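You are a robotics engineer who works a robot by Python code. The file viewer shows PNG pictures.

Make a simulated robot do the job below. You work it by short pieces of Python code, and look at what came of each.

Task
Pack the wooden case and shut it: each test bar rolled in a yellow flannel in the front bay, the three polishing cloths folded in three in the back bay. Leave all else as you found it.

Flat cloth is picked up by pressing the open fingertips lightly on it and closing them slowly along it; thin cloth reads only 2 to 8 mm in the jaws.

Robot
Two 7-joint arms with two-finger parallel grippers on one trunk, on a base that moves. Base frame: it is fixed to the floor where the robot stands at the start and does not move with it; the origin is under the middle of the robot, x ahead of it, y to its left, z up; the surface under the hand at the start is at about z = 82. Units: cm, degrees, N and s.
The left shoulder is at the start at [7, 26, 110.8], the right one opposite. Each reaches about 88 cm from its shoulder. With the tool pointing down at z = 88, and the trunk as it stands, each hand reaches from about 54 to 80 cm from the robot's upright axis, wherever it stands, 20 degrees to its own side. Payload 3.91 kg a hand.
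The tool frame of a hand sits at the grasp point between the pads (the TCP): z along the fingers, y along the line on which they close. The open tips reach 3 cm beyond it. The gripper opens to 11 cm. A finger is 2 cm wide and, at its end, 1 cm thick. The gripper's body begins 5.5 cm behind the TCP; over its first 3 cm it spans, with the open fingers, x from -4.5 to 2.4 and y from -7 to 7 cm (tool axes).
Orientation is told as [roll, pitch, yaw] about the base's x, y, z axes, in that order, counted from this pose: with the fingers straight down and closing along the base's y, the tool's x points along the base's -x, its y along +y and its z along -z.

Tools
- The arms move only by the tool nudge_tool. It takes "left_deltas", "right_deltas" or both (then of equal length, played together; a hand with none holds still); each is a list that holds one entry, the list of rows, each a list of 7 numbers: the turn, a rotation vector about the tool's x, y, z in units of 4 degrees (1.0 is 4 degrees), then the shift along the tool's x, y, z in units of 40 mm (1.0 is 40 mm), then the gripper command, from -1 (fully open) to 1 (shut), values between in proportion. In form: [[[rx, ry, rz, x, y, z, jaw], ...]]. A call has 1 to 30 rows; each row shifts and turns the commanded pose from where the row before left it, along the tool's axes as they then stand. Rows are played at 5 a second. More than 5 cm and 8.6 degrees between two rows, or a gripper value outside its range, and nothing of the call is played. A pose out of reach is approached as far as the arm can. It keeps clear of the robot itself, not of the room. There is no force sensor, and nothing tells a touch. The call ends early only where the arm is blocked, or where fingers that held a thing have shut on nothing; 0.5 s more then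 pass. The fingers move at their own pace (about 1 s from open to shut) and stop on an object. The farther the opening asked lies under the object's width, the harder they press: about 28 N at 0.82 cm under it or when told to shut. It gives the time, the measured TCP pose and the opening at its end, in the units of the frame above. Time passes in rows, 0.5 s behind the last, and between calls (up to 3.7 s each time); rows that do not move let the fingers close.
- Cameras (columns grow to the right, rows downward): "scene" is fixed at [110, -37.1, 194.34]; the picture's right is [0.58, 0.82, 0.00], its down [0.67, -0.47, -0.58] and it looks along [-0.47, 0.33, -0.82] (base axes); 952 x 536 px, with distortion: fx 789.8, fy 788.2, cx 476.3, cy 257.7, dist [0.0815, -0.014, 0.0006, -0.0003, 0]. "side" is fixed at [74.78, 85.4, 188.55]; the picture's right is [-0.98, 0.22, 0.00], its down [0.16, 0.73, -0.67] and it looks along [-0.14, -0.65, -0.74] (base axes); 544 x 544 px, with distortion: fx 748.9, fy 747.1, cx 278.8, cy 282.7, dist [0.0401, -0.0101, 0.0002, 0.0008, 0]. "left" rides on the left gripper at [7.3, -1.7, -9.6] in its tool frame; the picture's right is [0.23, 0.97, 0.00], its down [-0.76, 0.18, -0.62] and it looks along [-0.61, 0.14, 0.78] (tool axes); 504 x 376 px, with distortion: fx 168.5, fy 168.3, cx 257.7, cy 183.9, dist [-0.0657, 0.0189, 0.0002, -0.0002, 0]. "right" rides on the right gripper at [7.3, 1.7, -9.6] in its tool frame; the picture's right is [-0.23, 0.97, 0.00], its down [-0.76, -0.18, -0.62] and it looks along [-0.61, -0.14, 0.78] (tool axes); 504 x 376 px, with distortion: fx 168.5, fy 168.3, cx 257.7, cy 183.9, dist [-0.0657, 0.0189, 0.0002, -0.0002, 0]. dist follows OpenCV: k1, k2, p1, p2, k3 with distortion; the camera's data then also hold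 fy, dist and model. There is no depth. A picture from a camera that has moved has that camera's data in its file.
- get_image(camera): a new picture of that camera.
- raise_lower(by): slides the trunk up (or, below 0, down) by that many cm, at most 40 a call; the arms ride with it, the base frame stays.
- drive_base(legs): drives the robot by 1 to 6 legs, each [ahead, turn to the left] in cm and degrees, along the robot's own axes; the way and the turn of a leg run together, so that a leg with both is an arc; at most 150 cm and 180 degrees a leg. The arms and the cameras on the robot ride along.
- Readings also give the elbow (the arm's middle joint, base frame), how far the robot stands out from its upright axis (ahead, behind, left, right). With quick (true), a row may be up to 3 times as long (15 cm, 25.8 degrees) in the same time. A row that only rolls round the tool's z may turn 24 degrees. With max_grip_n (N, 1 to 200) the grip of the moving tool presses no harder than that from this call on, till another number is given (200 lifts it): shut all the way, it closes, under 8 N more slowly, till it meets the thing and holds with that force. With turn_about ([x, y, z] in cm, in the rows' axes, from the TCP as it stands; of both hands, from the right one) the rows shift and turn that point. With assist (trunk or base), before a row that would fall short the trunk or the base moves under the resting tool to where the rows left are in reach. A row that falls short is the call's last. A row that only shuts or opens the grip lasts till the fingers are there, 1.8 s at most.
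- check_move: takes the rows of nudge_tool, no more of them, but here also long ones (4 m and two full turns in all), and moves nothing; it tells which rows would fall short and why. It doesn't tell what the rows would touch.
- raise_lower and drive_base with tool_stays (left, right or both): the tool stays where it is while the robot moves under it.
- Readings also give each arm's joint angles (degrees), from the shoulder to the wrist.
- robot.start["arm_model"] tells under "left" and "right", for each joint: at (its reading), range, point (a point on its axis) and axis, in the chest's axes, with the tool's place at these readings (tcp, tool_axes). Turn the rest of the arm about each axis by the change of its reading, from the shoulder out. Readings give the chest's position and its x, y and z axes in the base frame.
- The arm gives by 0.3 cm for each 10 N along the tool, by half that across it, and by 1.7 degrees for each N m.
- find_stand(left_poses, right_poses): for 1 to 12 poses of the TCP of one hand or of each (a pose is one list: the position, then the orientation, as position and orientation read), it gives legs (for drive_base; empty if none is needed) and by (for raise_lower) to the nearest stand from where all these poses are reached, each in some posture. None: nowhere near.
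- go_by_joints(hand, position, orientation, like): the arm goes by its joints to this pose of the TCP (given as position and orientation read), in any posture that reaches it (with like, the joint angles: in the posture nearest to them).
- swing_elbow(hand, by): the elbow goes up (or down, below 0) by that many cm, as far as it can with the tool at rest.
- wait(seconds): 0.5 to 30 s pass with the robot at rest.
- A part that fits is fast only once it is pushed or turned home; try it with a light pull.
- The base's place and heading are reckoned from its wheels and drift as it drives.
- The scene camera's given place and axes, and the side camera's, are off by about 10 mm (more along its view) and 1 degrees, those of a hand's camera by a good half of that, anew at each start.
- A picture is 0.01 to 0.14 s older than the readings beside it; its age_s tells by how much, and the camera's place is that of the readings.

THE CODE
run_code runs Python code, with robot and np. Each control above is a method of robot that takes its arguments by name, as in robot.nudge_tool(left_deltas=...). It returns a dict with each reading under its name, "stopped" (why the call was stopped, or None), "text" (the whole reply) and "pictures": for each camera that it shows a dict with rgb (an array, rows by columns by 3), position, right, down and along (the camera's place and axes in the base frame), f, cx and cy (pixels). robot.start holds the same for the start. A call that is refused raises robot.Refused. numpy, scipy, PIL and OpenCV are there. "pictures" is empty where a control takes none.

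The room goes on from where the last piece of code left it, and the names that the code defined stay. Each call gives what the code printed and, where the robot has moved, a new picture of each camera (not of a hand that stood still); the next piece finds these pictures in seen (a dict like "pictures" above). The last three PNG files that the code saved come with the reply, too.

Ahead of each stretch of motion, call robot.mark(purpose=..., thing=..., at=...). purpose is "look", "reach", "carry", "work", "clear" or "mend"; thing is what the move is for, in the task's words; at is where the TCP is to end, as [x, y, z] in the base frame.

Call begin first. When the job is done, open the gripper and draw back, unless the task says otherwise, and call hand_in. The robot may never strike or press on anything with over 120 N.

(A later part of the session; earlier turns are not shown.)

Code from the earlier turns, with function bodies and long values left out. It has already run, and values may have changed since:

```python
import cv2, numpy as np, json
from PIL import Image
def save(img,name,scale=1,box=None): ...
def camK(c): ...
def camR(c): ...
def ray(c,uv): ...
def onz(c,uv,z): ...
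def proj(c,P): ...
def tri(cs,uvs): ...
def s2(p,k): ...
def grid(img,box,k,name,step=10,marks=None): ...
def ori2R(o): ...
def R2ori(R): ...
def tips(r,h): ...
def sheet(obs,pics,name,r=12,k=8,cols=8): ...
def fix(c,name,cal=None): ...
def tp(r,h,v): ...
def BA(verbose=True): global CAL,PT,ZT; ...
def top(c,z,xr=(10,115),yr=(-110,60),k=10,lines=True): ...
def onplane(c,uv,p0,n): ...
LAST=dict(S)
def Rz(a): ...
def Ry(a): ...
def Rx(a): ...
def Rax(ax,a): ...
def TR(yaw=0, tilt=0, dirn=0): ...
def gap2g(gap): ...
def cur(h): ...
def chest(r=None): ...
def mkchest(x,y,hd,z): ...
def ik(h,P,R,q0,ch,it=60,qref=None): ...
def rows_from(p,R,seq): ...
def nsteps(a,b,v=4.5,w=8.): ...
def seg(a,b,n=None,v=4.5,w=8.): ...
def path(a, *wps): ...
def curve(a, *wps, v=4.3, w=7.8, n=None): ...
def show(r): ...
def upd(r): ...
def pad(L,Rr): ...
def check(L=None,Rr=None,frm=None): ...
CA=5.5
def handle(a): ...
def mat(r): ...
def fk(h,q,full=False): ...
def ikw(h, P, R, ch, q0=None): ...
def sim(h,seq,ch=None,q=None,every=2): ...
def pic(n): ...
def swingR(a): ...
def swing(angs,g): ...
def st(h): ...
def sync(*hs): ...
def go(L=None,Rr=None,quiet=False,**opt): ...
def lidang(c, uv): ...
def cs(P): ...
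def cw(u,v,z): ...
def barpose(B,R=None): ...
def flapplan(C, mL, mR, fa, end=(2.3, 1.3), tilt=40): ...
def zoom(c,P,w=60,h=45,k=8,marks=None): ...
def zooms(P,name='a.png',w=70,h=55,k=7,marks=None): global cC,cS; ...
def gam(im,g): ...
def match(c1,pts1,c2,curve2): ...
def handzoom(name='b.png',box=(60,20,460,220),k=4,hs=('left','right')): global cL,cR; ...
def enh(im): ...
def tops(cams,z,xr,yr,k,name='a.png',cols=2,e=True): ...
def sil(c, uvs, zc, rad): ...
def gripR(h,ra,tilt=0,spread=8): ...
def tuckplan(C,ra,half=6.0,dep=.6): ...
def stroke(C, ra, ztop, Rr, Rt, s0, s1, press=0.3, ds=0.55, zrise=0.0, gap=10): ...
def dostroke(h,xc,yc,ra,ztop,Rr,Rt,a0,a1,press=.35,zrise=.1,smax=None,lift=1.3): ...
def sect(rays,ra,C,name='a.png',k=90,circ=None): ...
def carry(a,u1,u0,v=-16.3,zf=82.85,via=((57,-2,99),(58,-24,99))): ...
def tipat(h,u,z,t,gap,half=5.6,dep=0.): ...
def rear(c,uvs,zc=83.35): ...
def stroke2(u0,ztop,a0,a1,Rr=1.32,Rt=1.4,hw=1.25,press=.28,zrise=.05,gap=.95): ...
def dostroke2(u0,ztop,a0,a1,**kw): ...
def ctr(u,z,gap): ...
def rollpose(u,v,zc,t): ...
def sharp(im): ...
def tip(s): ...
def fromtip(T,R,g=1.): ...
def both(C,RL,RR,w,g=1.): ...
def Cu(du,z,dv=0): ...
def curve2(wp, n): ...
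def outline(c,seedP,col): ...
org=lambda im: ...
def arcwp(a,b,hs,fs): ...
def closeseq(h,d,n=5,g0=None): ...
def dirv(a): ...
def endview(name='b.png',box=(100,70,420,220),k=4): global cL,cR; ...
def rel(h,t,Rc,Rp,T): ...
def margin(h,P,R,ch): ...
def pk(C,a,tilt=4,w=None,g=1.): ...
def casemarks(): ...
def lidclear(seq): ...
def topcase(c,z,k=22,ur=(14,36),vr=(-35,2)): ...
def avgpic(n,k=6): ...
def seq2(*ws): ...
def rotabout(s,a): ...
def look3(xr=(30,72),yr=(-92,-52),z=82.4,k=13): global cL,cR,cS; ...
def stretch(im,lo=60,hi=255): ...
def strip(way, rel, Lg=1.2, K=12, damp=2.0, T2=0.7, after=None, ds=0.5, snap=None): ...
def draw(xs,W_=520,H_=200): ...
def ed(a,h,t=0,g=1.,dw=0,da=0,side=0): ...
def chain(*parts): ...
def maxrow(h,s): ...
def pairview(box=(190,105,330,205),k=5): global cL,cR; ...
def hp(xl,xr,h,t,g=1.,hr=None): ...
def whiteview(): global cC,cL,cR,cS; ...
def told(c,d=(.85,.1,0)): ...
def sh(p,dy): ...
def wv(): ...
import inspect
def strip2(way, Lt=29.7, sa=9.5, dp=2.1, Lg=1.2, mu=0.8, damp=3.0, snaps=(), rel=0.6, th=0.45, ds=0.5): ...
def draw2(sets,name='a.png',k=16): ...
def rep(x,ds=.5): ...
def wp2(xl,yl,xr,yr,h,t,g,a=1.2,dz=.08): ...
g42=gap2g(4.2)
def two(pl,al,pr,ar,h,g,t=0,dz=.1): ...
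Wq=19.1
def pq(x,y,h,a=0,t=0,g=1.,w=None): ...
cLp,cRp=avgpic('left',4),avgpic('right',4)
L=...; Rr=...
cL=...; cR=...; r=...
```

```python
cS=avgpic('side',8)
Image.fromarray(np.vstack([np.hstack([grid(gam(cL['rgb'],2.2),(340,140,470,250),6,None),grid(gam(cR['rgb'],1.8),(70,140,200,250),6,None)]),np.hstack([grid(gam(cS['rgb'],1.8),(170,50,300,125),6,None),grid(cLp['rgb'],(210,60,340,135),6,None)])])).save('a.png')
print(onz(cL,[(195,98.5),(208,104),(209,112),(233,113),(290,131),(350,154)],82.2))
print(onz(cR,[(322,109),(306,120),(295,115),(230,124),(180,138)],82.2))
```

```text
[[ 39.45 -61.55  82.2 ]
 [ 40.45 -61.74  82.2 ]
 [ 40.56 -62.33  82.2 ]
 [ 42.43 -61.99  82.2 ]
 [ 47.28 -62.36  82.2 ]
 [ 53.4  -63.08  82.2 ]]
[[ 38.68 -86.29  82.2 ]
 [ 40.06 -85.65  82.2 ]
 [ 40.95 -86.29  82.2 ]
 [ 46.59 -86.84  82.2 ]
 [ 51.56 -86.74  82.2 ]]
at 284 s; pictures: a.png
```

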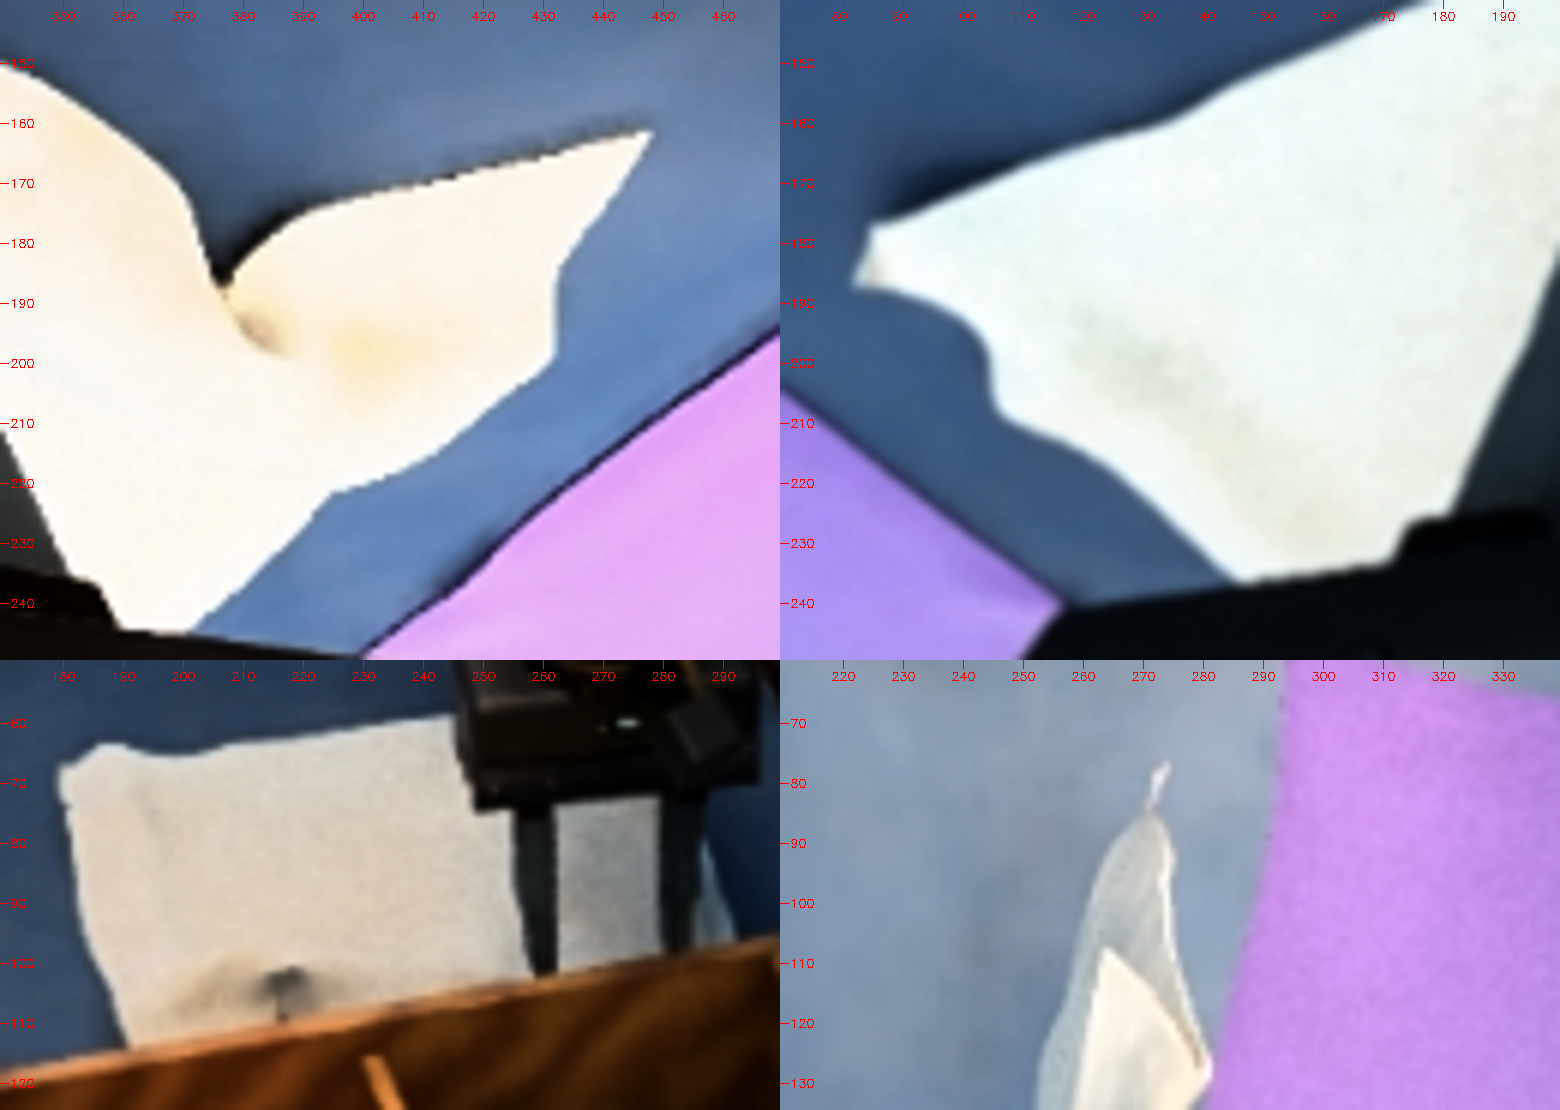

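```python
pl=np.array([45.3,-64.45]);pr=np.array([45.3,-84.45])
L,Rr=chain(([two(pl,0,pr,0,.6,g42),two(pl,0,pr,0,-.1,g42)],4),([two(pl,0,pr,0,-.1,g42)],1))
robot.mark(purpose='reach',thing='white polishing cloth',at=[45.3,-64.45,84.9])
r=go(L,Rr,quiet=True)
handzoom('a.png',box=(140,60,380,200),k=5)
r=go(closeseq('left',dirv(0)*.6,7),closeseq('right',dirv(0)*.6,7))
handzoom('b.png',box=(140,60,380,200),k=5)
```

```text
left miss [ 0.06 -0.12  0.24] 0.2 gap 4.24
right miss [-0.03 -0.01  0.21] 0.2 gap 4.19
left [45.83, -64.58, 85.14] [0.0, 0.1, -90.0] gap 0.23 q [82.0, -1.0, -122.2, 98.7, -59.4, -12.5, 111.3] elb [54.3, -46.5, 123.9]
right [45.78, -84.41, 85.2] [0.0, 0.3, 90.2] gap 0.23 q [84.3, 17.5, -125.0, 102.4, -55.2, -12.7, 69.7] elb [40.9, -102.7, 125.4]
t 289.2 base [6.12, -58.91, -12.8] chest [6.06, -58.9, 130.83] stopped None
left miss [-0.07 -0.13  0.24] 0.1 gap 0.23
right miss [-0.12  0.04  0.2 ] 0.4 gap 0.23
at 289 s; pictures: scene, right, left, side, a.png, b.png
```

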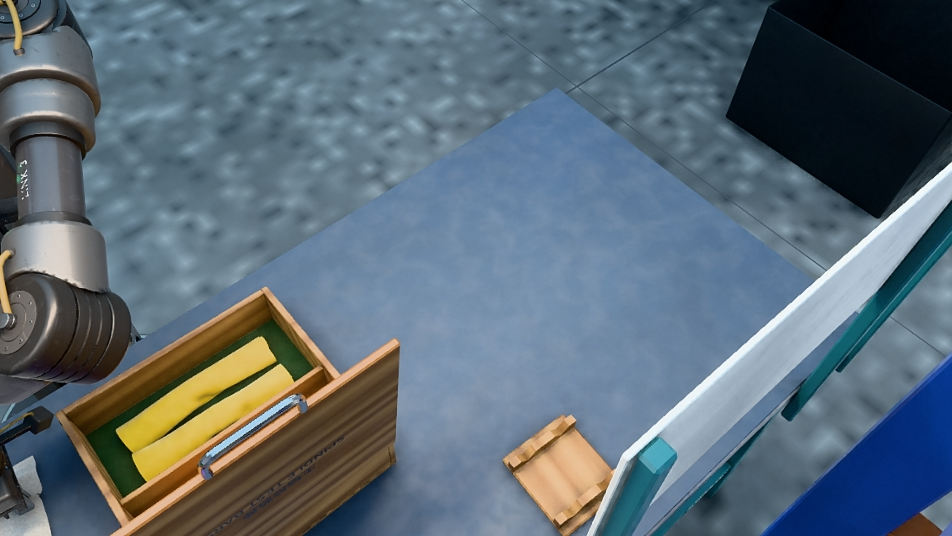

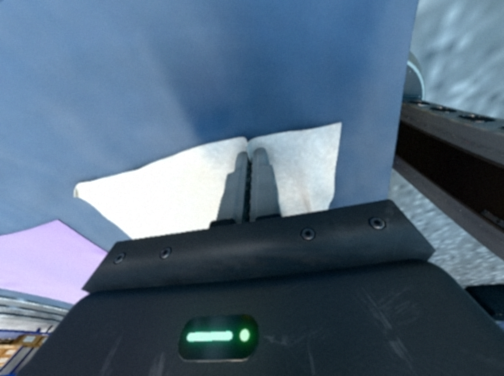

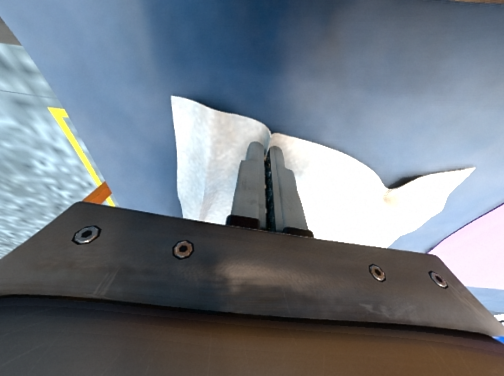

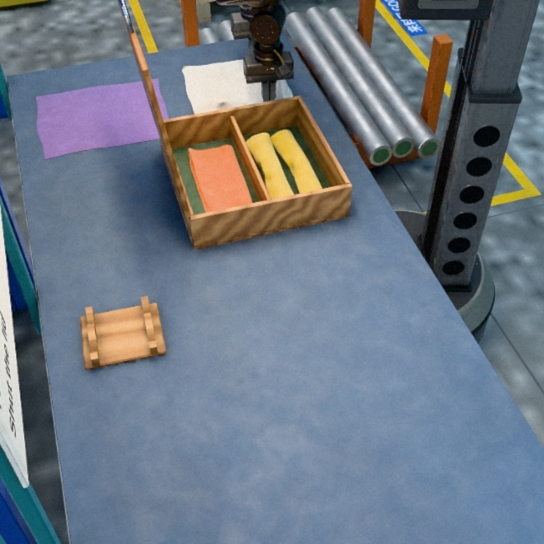

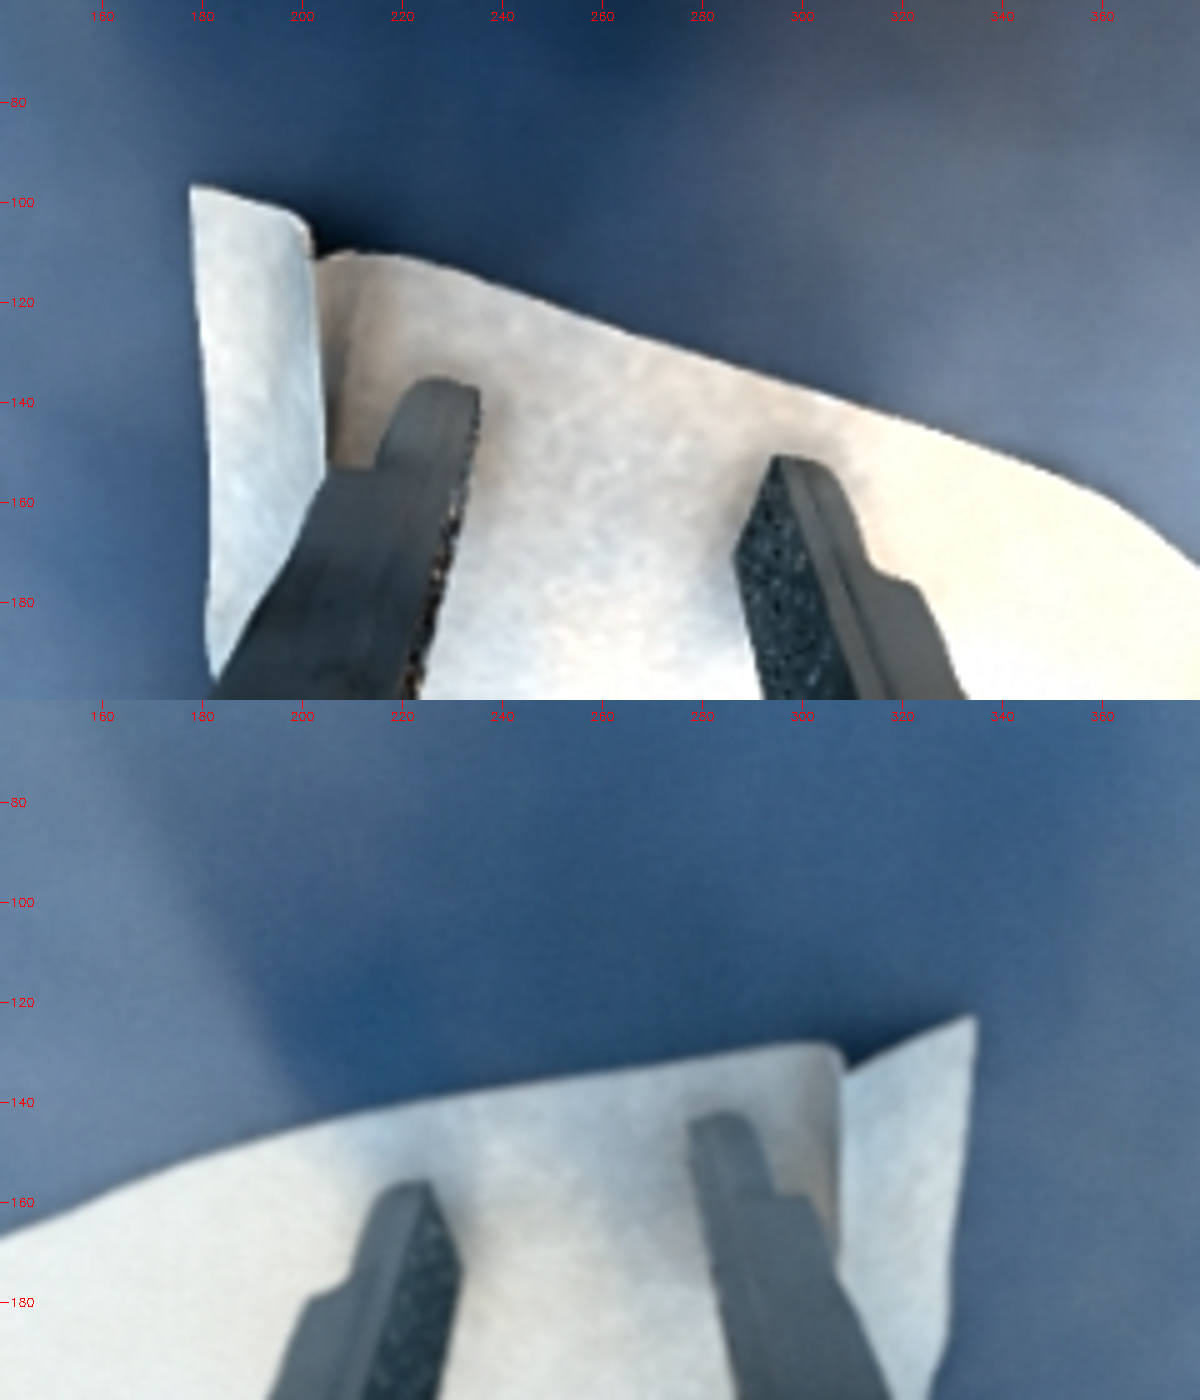

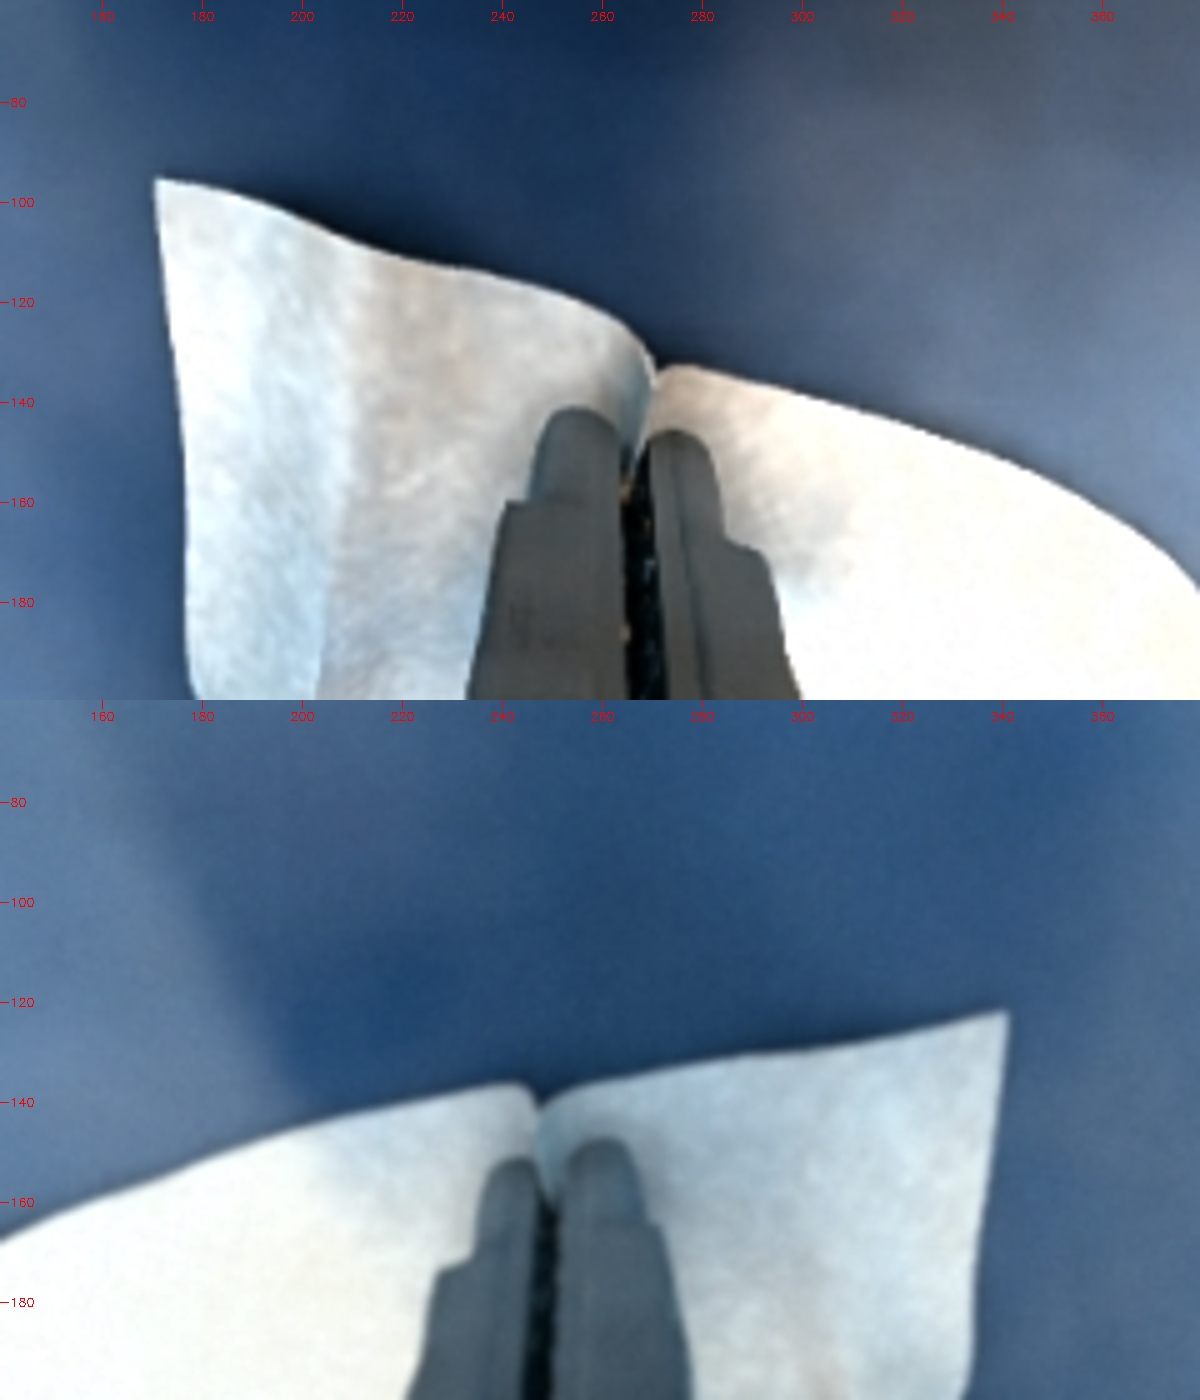

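```python
print('near edge L',onz(cL,[(171,95),(177,160)],82.2),'R',onz(cR,[(341,122),(334,180)],82.2))
Wq=20.0
L,Rr=curve2([pq(46.6,-74.4,3.5,0),pq(51,-73.2,14,-3),pq(54.5,-70,24.5,-9),pq(57,-65.5,29.6,-16),pq(58.4,-62.5,30.5,-21)],17)
print(maxrow('left',L),maxrow('right',Rr),lidclear(L),lidclear(Rr));r=check(L,Rr)
q=sim('left',L,every=8);q=sim('right',Rr,every=8)
for a in(0,9,18,26.5): print(a,lidclear([rotabout(L[-1],a)]),lidclear([rotabout(Rr[-1],a)]),cs(tip(rotabout(L[-1],a))),cs(tip(rotabout(Rr[-1],a))))
```

```text
near edge L [[ 39.28 -61.59  82.2 ]
 [ 39.4  -66.33  82.2 ]] R [[ 38.64 -86.18  82.2 ]
 [ 38.98 -80.79  82.2 ]]
(np.float64(3.1), np.float64(2.4)) (np.float64(3.1), np.float64(2.2)) 6.8 99
every row is in reach
1 [ 46.28 -64.43  87.14] err 0.0 m 21 [  83    1 -118  101  -63  -12  111] [ 55. -45. 125.]
9 [ 53.41 -62.23 103.6 ] err 0.0 m 22 [ 107    8 -116  107  -62    9  105] [ 55. -41. 140.]
17 [ 61.98 -53.16 115.5 ] err 0.0 m 20 [ 122   20 -122  101  -64   26   70] [ 52. -32. 149.]
1 [ 46.3  -84.43  87.17] err 0.0 m 24 [  84   20 -120  104  -60  -12   69] [  40. -104.  126.]
9 [ 51.62 -82.15 103.6 ] err 0.0 m 21 [ 106   15 -118  106  -63    9   81] [  41. -101.  140.]
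17 [ 54.82 -71.84 115.5 ] err 0.0 m 22 [ 121    0 -116   94  -62   29  102] [ 40. -90. 149.]
0 6.8 99 [ 22.64 -32.28 112.5 ] [ 13.71 -50.18 112.5 ]
9 7.8 99 [ 21.89 -23.5  112.5 ] [ 15.88 -42.57 112.5 ]
18 10.0 12.6 [ 19.78 -14.94 112.5 ] [ 16.82 -34.72 112.5 ]
26.5 13.5 13.5 [ 16.58  -7.26 112.5 ] [ 16.58 -27.26 112.5 ]
at 289 s; pictures: scene, side
```

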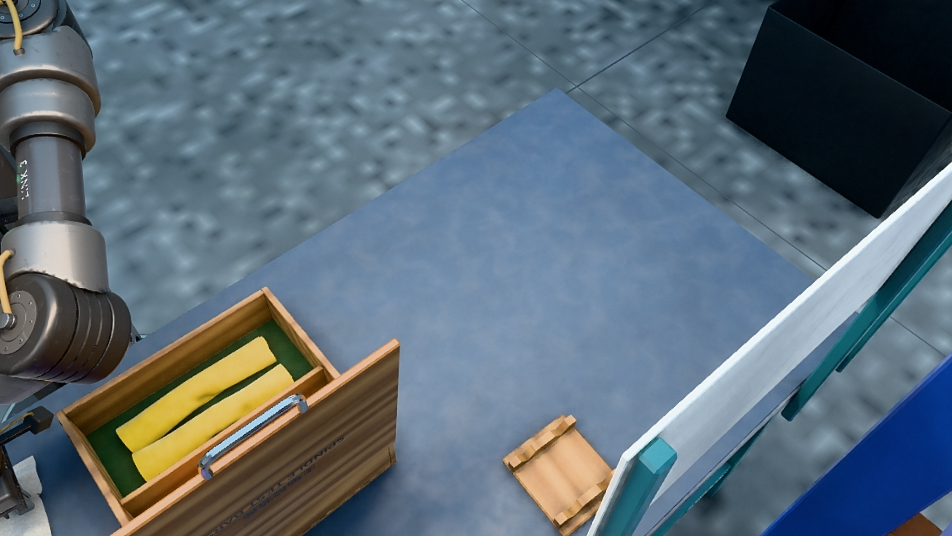

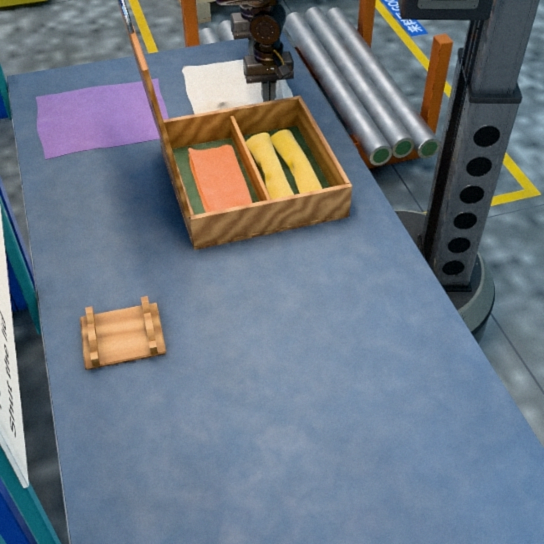

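```python
L,Rr=curve2([pq(46.6,-74.4,3.5,0),pq(51.5,-73.2,14.5,-3),pq(55.5,-70,25.3,-9),pq(58.6,-65.3,30.2,-16),pq(60.2,-62.2,31,-21)],17)
print(lidclear(L),cs(tip(rotabout(L[-1],26.5))),cs(tip(rotabout(Rr[-1],26.5))))
robot.mark(purpose='carry',thing='white polishing cloth',at=list(np.round(rotabout(L[-1],26.5)[0],1)))
r=go(L,Rr)
if not r['stopped'] and min(r['left_finger_gap'],r['right_finger_gap'])>.12:
    r=robot.drive_base(legs=[[0,26.5]]);upd(r);sync();show(r)
    print(cs(tip(st('left'))),cs(tip(st('right'))))
zooms(cw(20,-16,98),w=70,h=70,k=6)
handzoom('b.png',box=(100,20,420,220),k=4)
```

```text
5.0 [ 18.15  -6.33 113.  ] [ 18.15 -26.33 113.  ]
left [63.88, -52.9, 115.94] [0.0, 0.2, -110.9] gap 0.23 q [118.9, 20.6, -116.7, 95.5, -71.9, 25.2, 64.4] elb [52.9, -31.8, 147.2]
right [56.66, -71.31, 115.98] [-0.2, 0.2, 69.1] gap 0.23 q [116.9, -0.9, -109.7, 87.0, -71.5, 27.7, 95.9] elb [41.4, -89.9, 147.0]
t 293.7 base [6.12, -58.91, -12.8] chest [6.22, -58.87, 130.83] stopped None
left miss [ 0.1  -0.04 -0.06] 0.2 gap 0.23
right miss [ 0.04  0.23 -0.02] 0.3 gap 0.23
left [55.23, -27.83, 115.95] [0.0, 0.1, -84.6] gap 0.23 q [118.9, 20.6, -116.7, 95.4, -72.0, 25.2, 64.2] elb [36.0, -13.9, 147.2]
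right [56.91, -47.6, 115.96] [-0.2, 0.2, 95.3] gap 0.23 q [116.8, -0.9, -109.7, 87.0, -71.5, 27.6, 96.0] elb [51.5, -71.1, 146.9]
t 296.0 base [6.48, -58.78, 13.3] chest [6.19, -58.8, 130.83] stopped None
[ 18.34  -6.41 112.95] [ 18.13 -26.26 112.96]
at 297 s; pictures: scene, right, left, side, a.png, b.png
```

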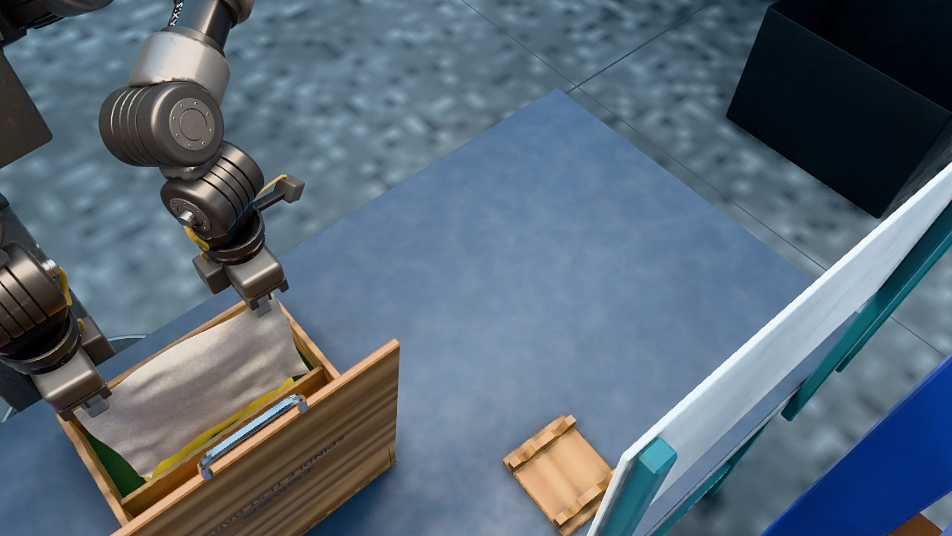

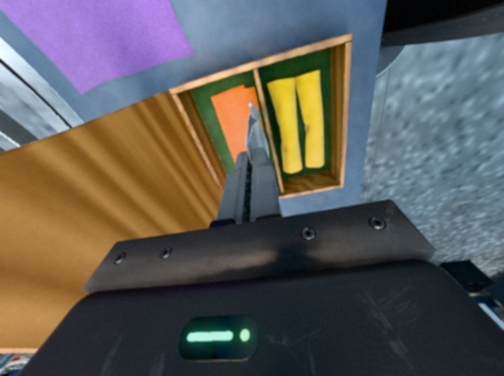

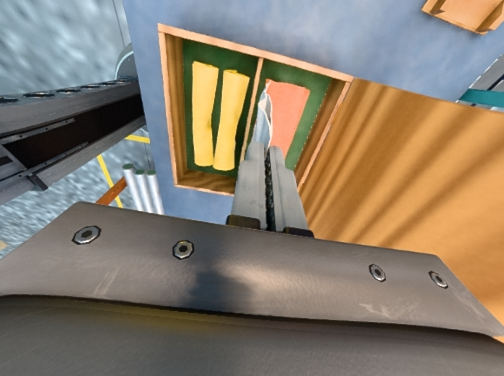

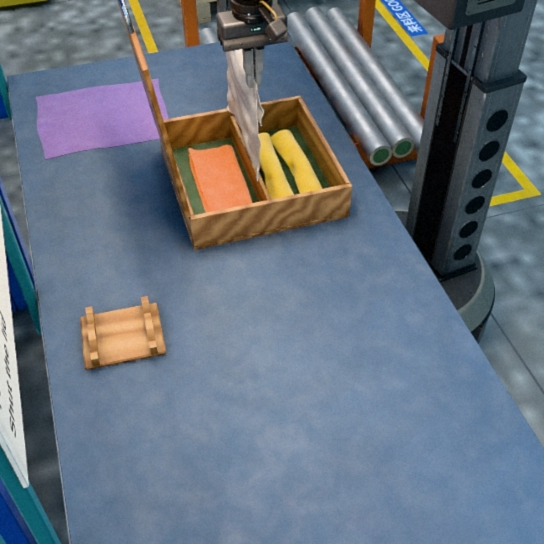

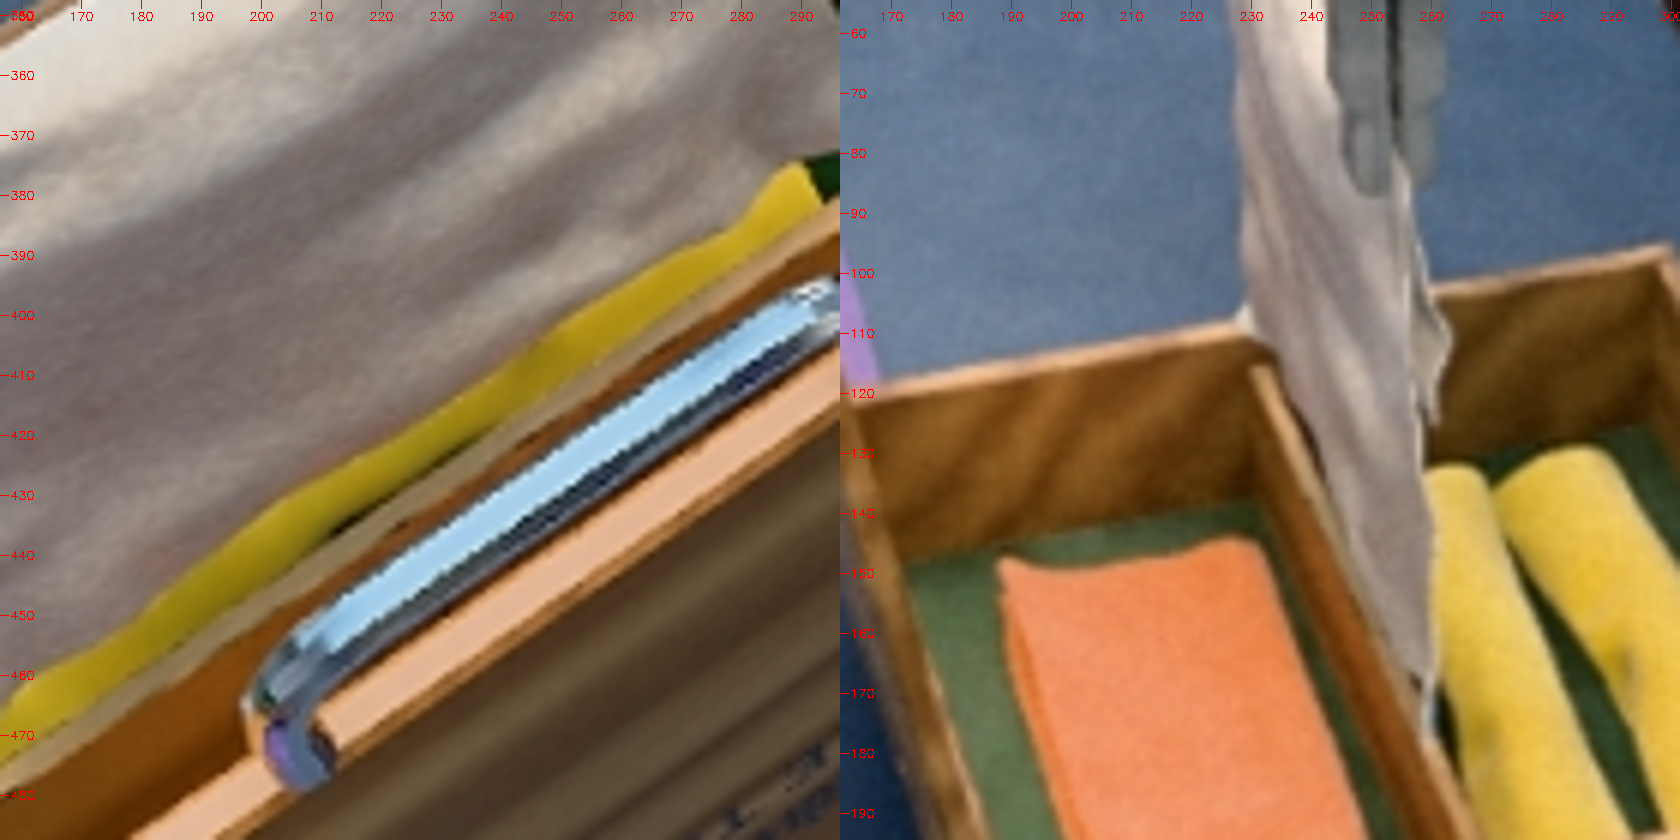

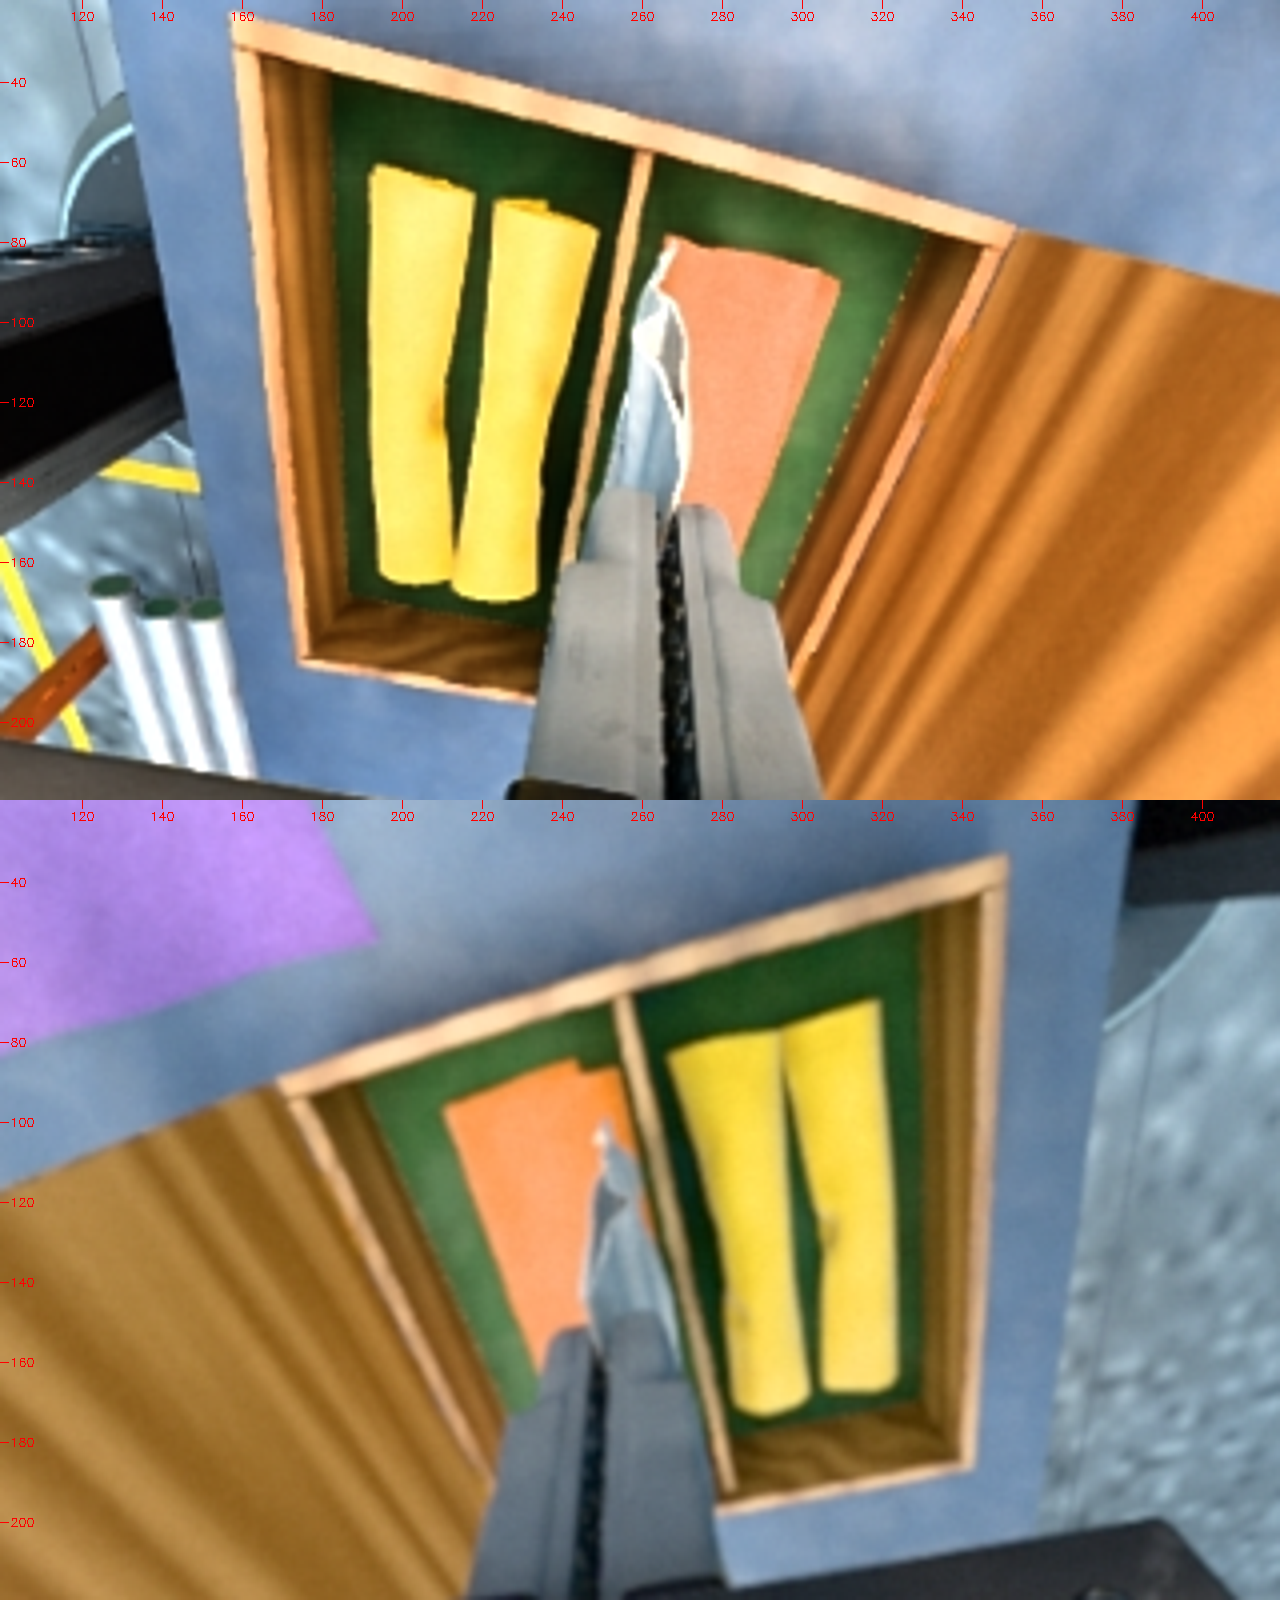

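```python
cL=avgpic('left',5);cR=avgpic('right',5);cS=avgpic('side',5);cC=avgpic('scene',5)
Image.fromarray(np.hstack([grid(cL['rgb'],(230,45,360,190),6,None),grid(cR['rgb'],(160,55,290,200),6,None)])).save('a.png')
Image.fromarray(np.hstack([grid(cC['rgb'],(60,280,330,490),4,None),grid(cS['rgb'],(180,40,290,208),5,None)])).save('b.png')
f=lambda c,uv,z:np.round(cs(onz(c,uv,z)),2).tolist()
print('L divider far edge',f(cL,[(262.3,58),(243.5,158)],89.4),'rim corner in',f(cL,[(346,81),(164,33),(177,183)],90.6))
print('R divider far edge',f(cR,[(252.5,69),(281,192)],89.4),'rim corner in',f(cR,[(176,94),(344,43),(339,184.5)],90.6))
print('L orange',f(cL,[(266,79),(309,89),(284,155)],84.0),'R orange',f(cR,[(210,96.5),(243,84),(254,87),(234,160)],84.0))
```

```text
L divider far edge [[17.16, -0.72, 89.4], [17.5, -20.6, 89.4]] rim corner in [[32.18, -0.43, 90.6], [1.54, -0.84, 90.6], [1.88, -31.12, 90.6]]
R divider far edge [[17.55, -31.66, 89.4], [17.27, -1.5, 89.4]] rim corner in [[32.54, -31.47, 90.6], [2.12, -31.83, 90.6], [1.76, -1.53, 90.6]]
L orange [[18.84, -4.13, 84.0], [28.25, -3.78, 84.0], [28.05, -20.29, 84.0]] R orange [[28.44, -28.64, 84.0], [20.5, -29.21, 84.0], [18.35, -28.06, 84.0], [28.45, -11.65, 84.0]]
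at 298 s; pictures: a.png, b.png
```

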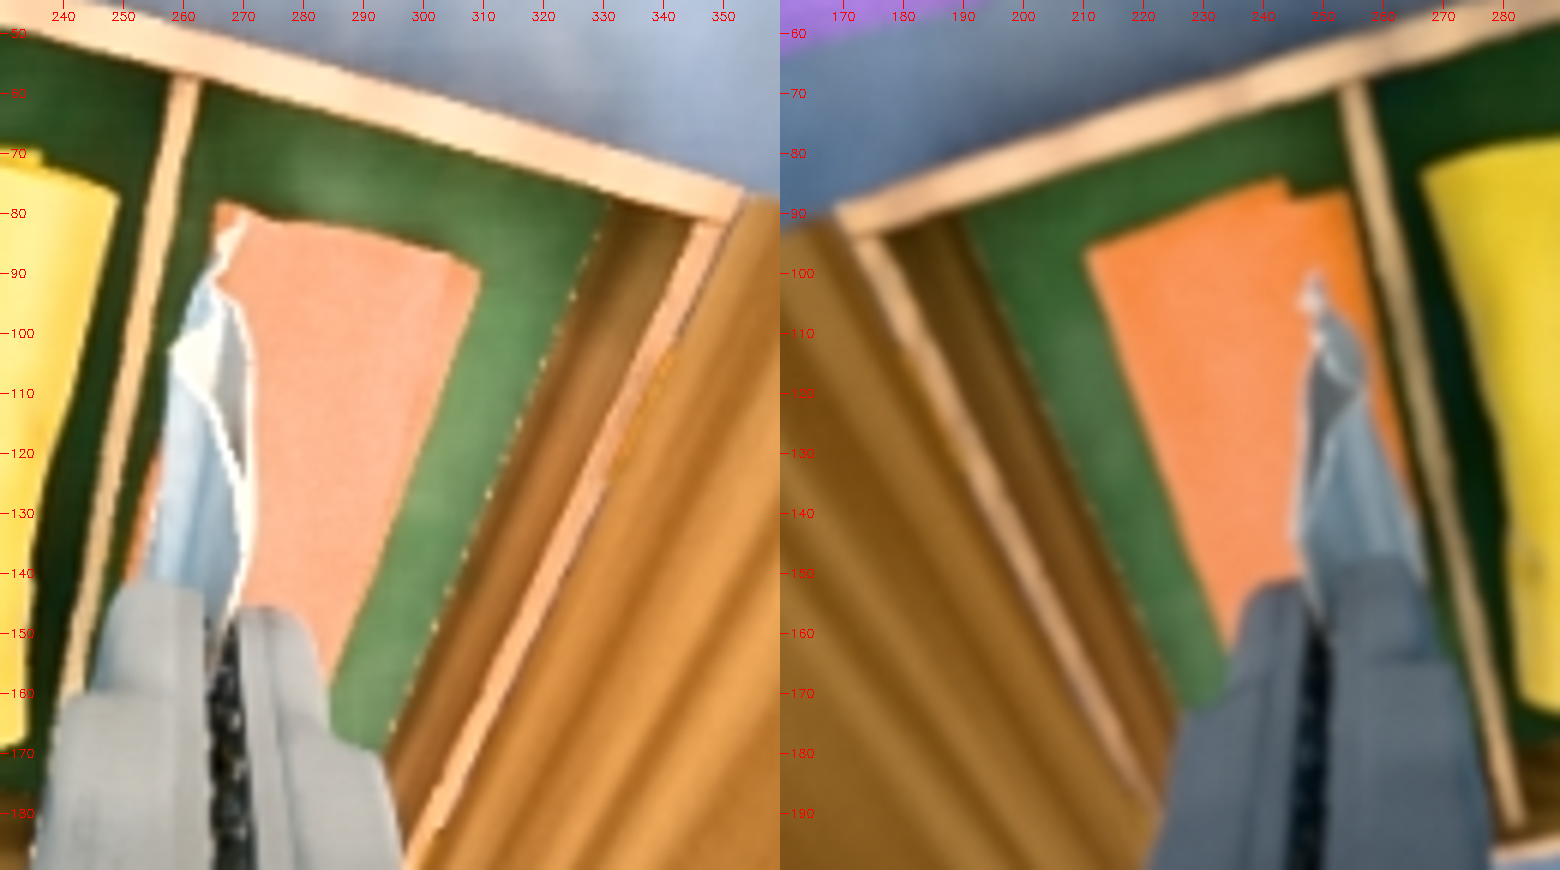

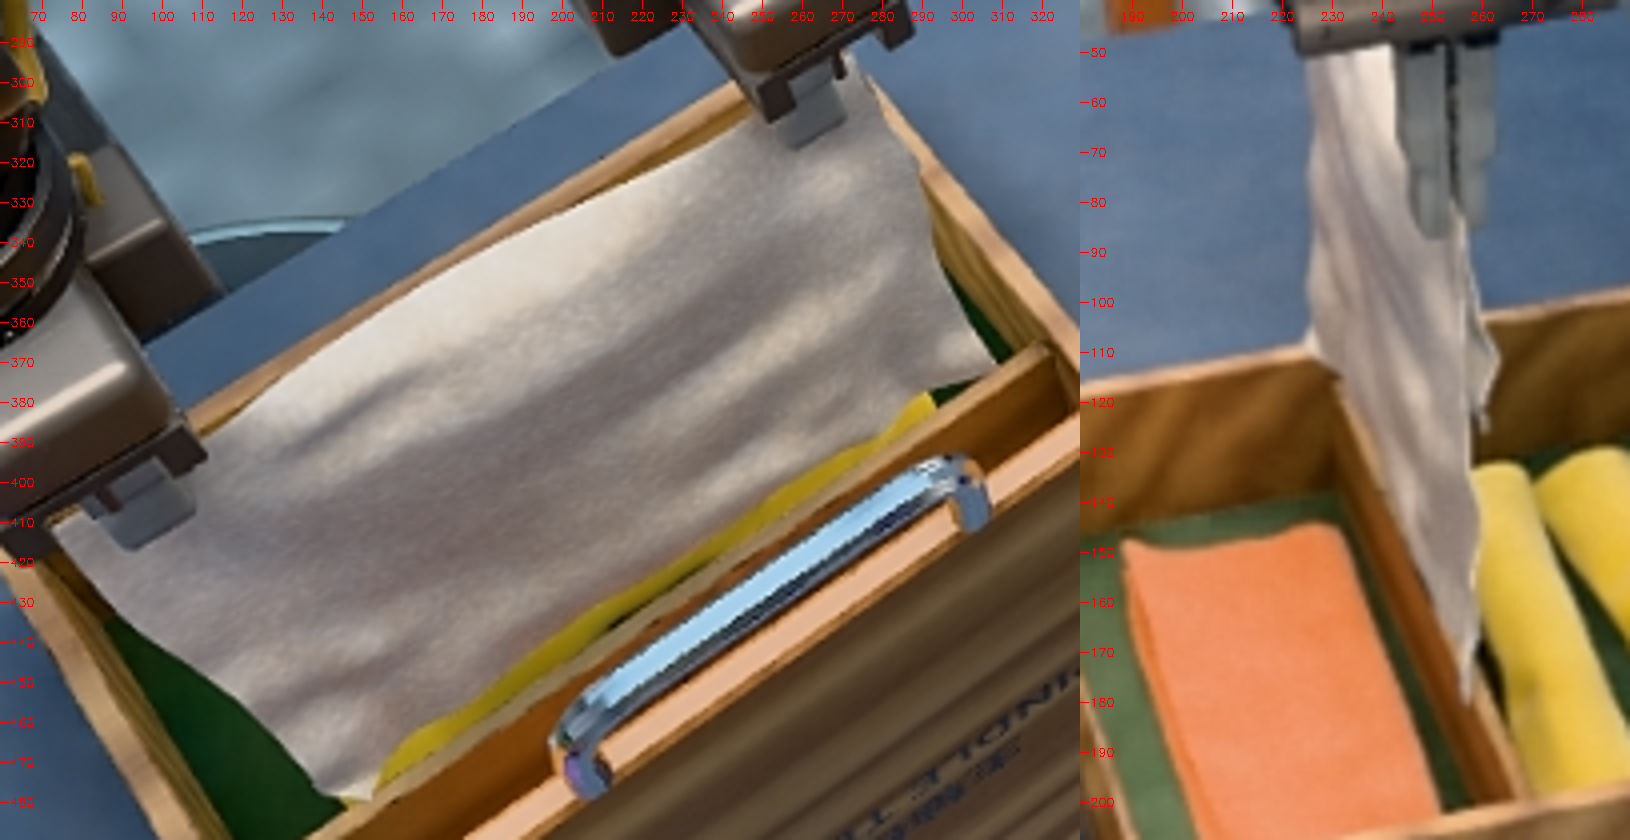

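```python
tC,tS=told(cC,(.2,0,0)),told(cS,(.2,0,0))
for nm,cams,uvs in(('tipL far',[tC,tS],[(263,312),(250,87)]),('botL',[tC,tS,cL],[(309,370),(256.5,180.5),(270,79)]),('botL2',[tS,cL],[(256.5,180.5),(270,79)]),('botR',[tC,tS,cR],[(152,479),(225,109),(249,100)]),('flapL',[tS,cL],[(261,126),(265,98)])):
    P,e=tri(cams,uvs);print(nm,cs(P),e)
print(cs(tips(LAST,'left')).round(1))
def pb(u_,z,t,g=1.,v_=-16.35): return pk(cw(u_,v_,z),CA,t,Wq,g)
for u_,z,t in((29.5,94,25),(30.5,93.5,25),(30.5,93.5,28),(31,93,28),(31,93,32),(26,98,15),(28,96,20)): print(u_,z,t,[lidclear([p]) for p in pb(u_,z,t)],[round(margin(h,*p[:2],chest())) for h,p in zip(('left','right'),pb(u_,z,t))])
```

```text
tipL far [ 18.8   -6.71 112.55] [0.05 0.05]
botL [18.91 -3.36 93.73] [0.31 0.13 0.28]
botL2 [19.02 -3.1  93.92] [0.09 0.09]
botR [ 19.08 -27.37  94.06] [0.27 0.1  0.23]
flapL [ 17.92  -3.68 106.06] [0.11 0.11]
[[ 18.2  -7.4 112.9]
 [ 17.2  -7.4 112.9]
 [ 18.2  -5.4 113. ]
 [ 17.2  -5.4 113. ]
 [ 18.5  -7.4 112.9]
 [ 19.5  -7.4 112.9]
 [ 18.5  -5.4 113. ]
 [ 19.5  -5.4 113. ]]
29.5 94 25 [np.float64(2.8), np.float64(2.8)] [27, 18]
30.5 93.5 25 [np.float64(1.7), np.float64(1.7)] [28, 18]
30.5 93.5 28 [np.float64(2.3), np.float64(2.3)] [30, 18]
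31 93 28 [np.float64(1.7), np.float64(1.7)] [30, 18]
31 93 32 [np.float64(2.5), np.float64(2.5)] [33, 18]
26 98 15 [np.float64(4.9), np.float64(4.9)] [22, 19]
28 96 20 [np.float64(3.6), np.float64(3.6)] [24, 18]
at 298 s; pictures: none, as the robot has not moved
```

```python
src=inspect.getsource(strip2).replace('def strip2(way,','def strip3(way,curl=0,').replace('M=B*tha/ds','M=B*(tha-th0)/ds').replace('    held=abs','    th0=np.where((s[1:-1]>Lt-4.1)&(s[1:-1]<Lt-1.4),np.radians(curl)/6,0)\n    held=abs')
exec(src)
w1=[(0,18.3,20.5,8),(.3,18.3,20.5,8),(.6,18.6,19.2,10),(.9,20,18.1,12),(1.3,22.5,17.0,15),(1.9,26,14.2,20),(2.7,30.6,9.3,28),(2.9,30.2,8.4,28),(3.5,27,5.8,24),(4.4,22.8,1.8,12)]
w2=[(0,18.3,20.5,8),(.3,18.3,20.5,8),(.6,18.6,19.2,10),(.9,20,18.1,12),(1.3,22.5,17.0,15),(1.9,26,14.2,20),(2.7,30.6,8.8,28),(2.9,30.2,7.8,28),(3.5,27,5.4,24),(4.4,22.6,1.8,12)]
sets=[]
for w,kw in((w1,dict(curl=50,mu=1.2)),(w2,dict(curl=50,mu=1.2)),(w2,dict(curl=0,mu=.7,Lg=1.4))):
    o=strip3(w,Lt=30,sa=9.0,snaps=(.9,1.3,2.7,3.5),**kw);rep(o[-1]);sets.append(o)
draw2(sets)
```

```text
edge0 [29.04  0.45] h1 s 8.5 [20.7   0.87] h2 s 19.0 [30.48  0.7 ] edge1 [19.91  0.  ] top 1.6
edge0 [28.83  0.45] h1 s 8.5 [20.48  0.86] h2 s 19.0 [30.32  0.77] edge1 [19.88  0.  ] top 1.6
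edge0 [28.78  0.45] h1 s 8.5 [20.49  0.97] h2 s 19.0 [30.13  0.84] edge1 [19.66  0.  ] top 1.7
at 298 s; pictures: a.png
```

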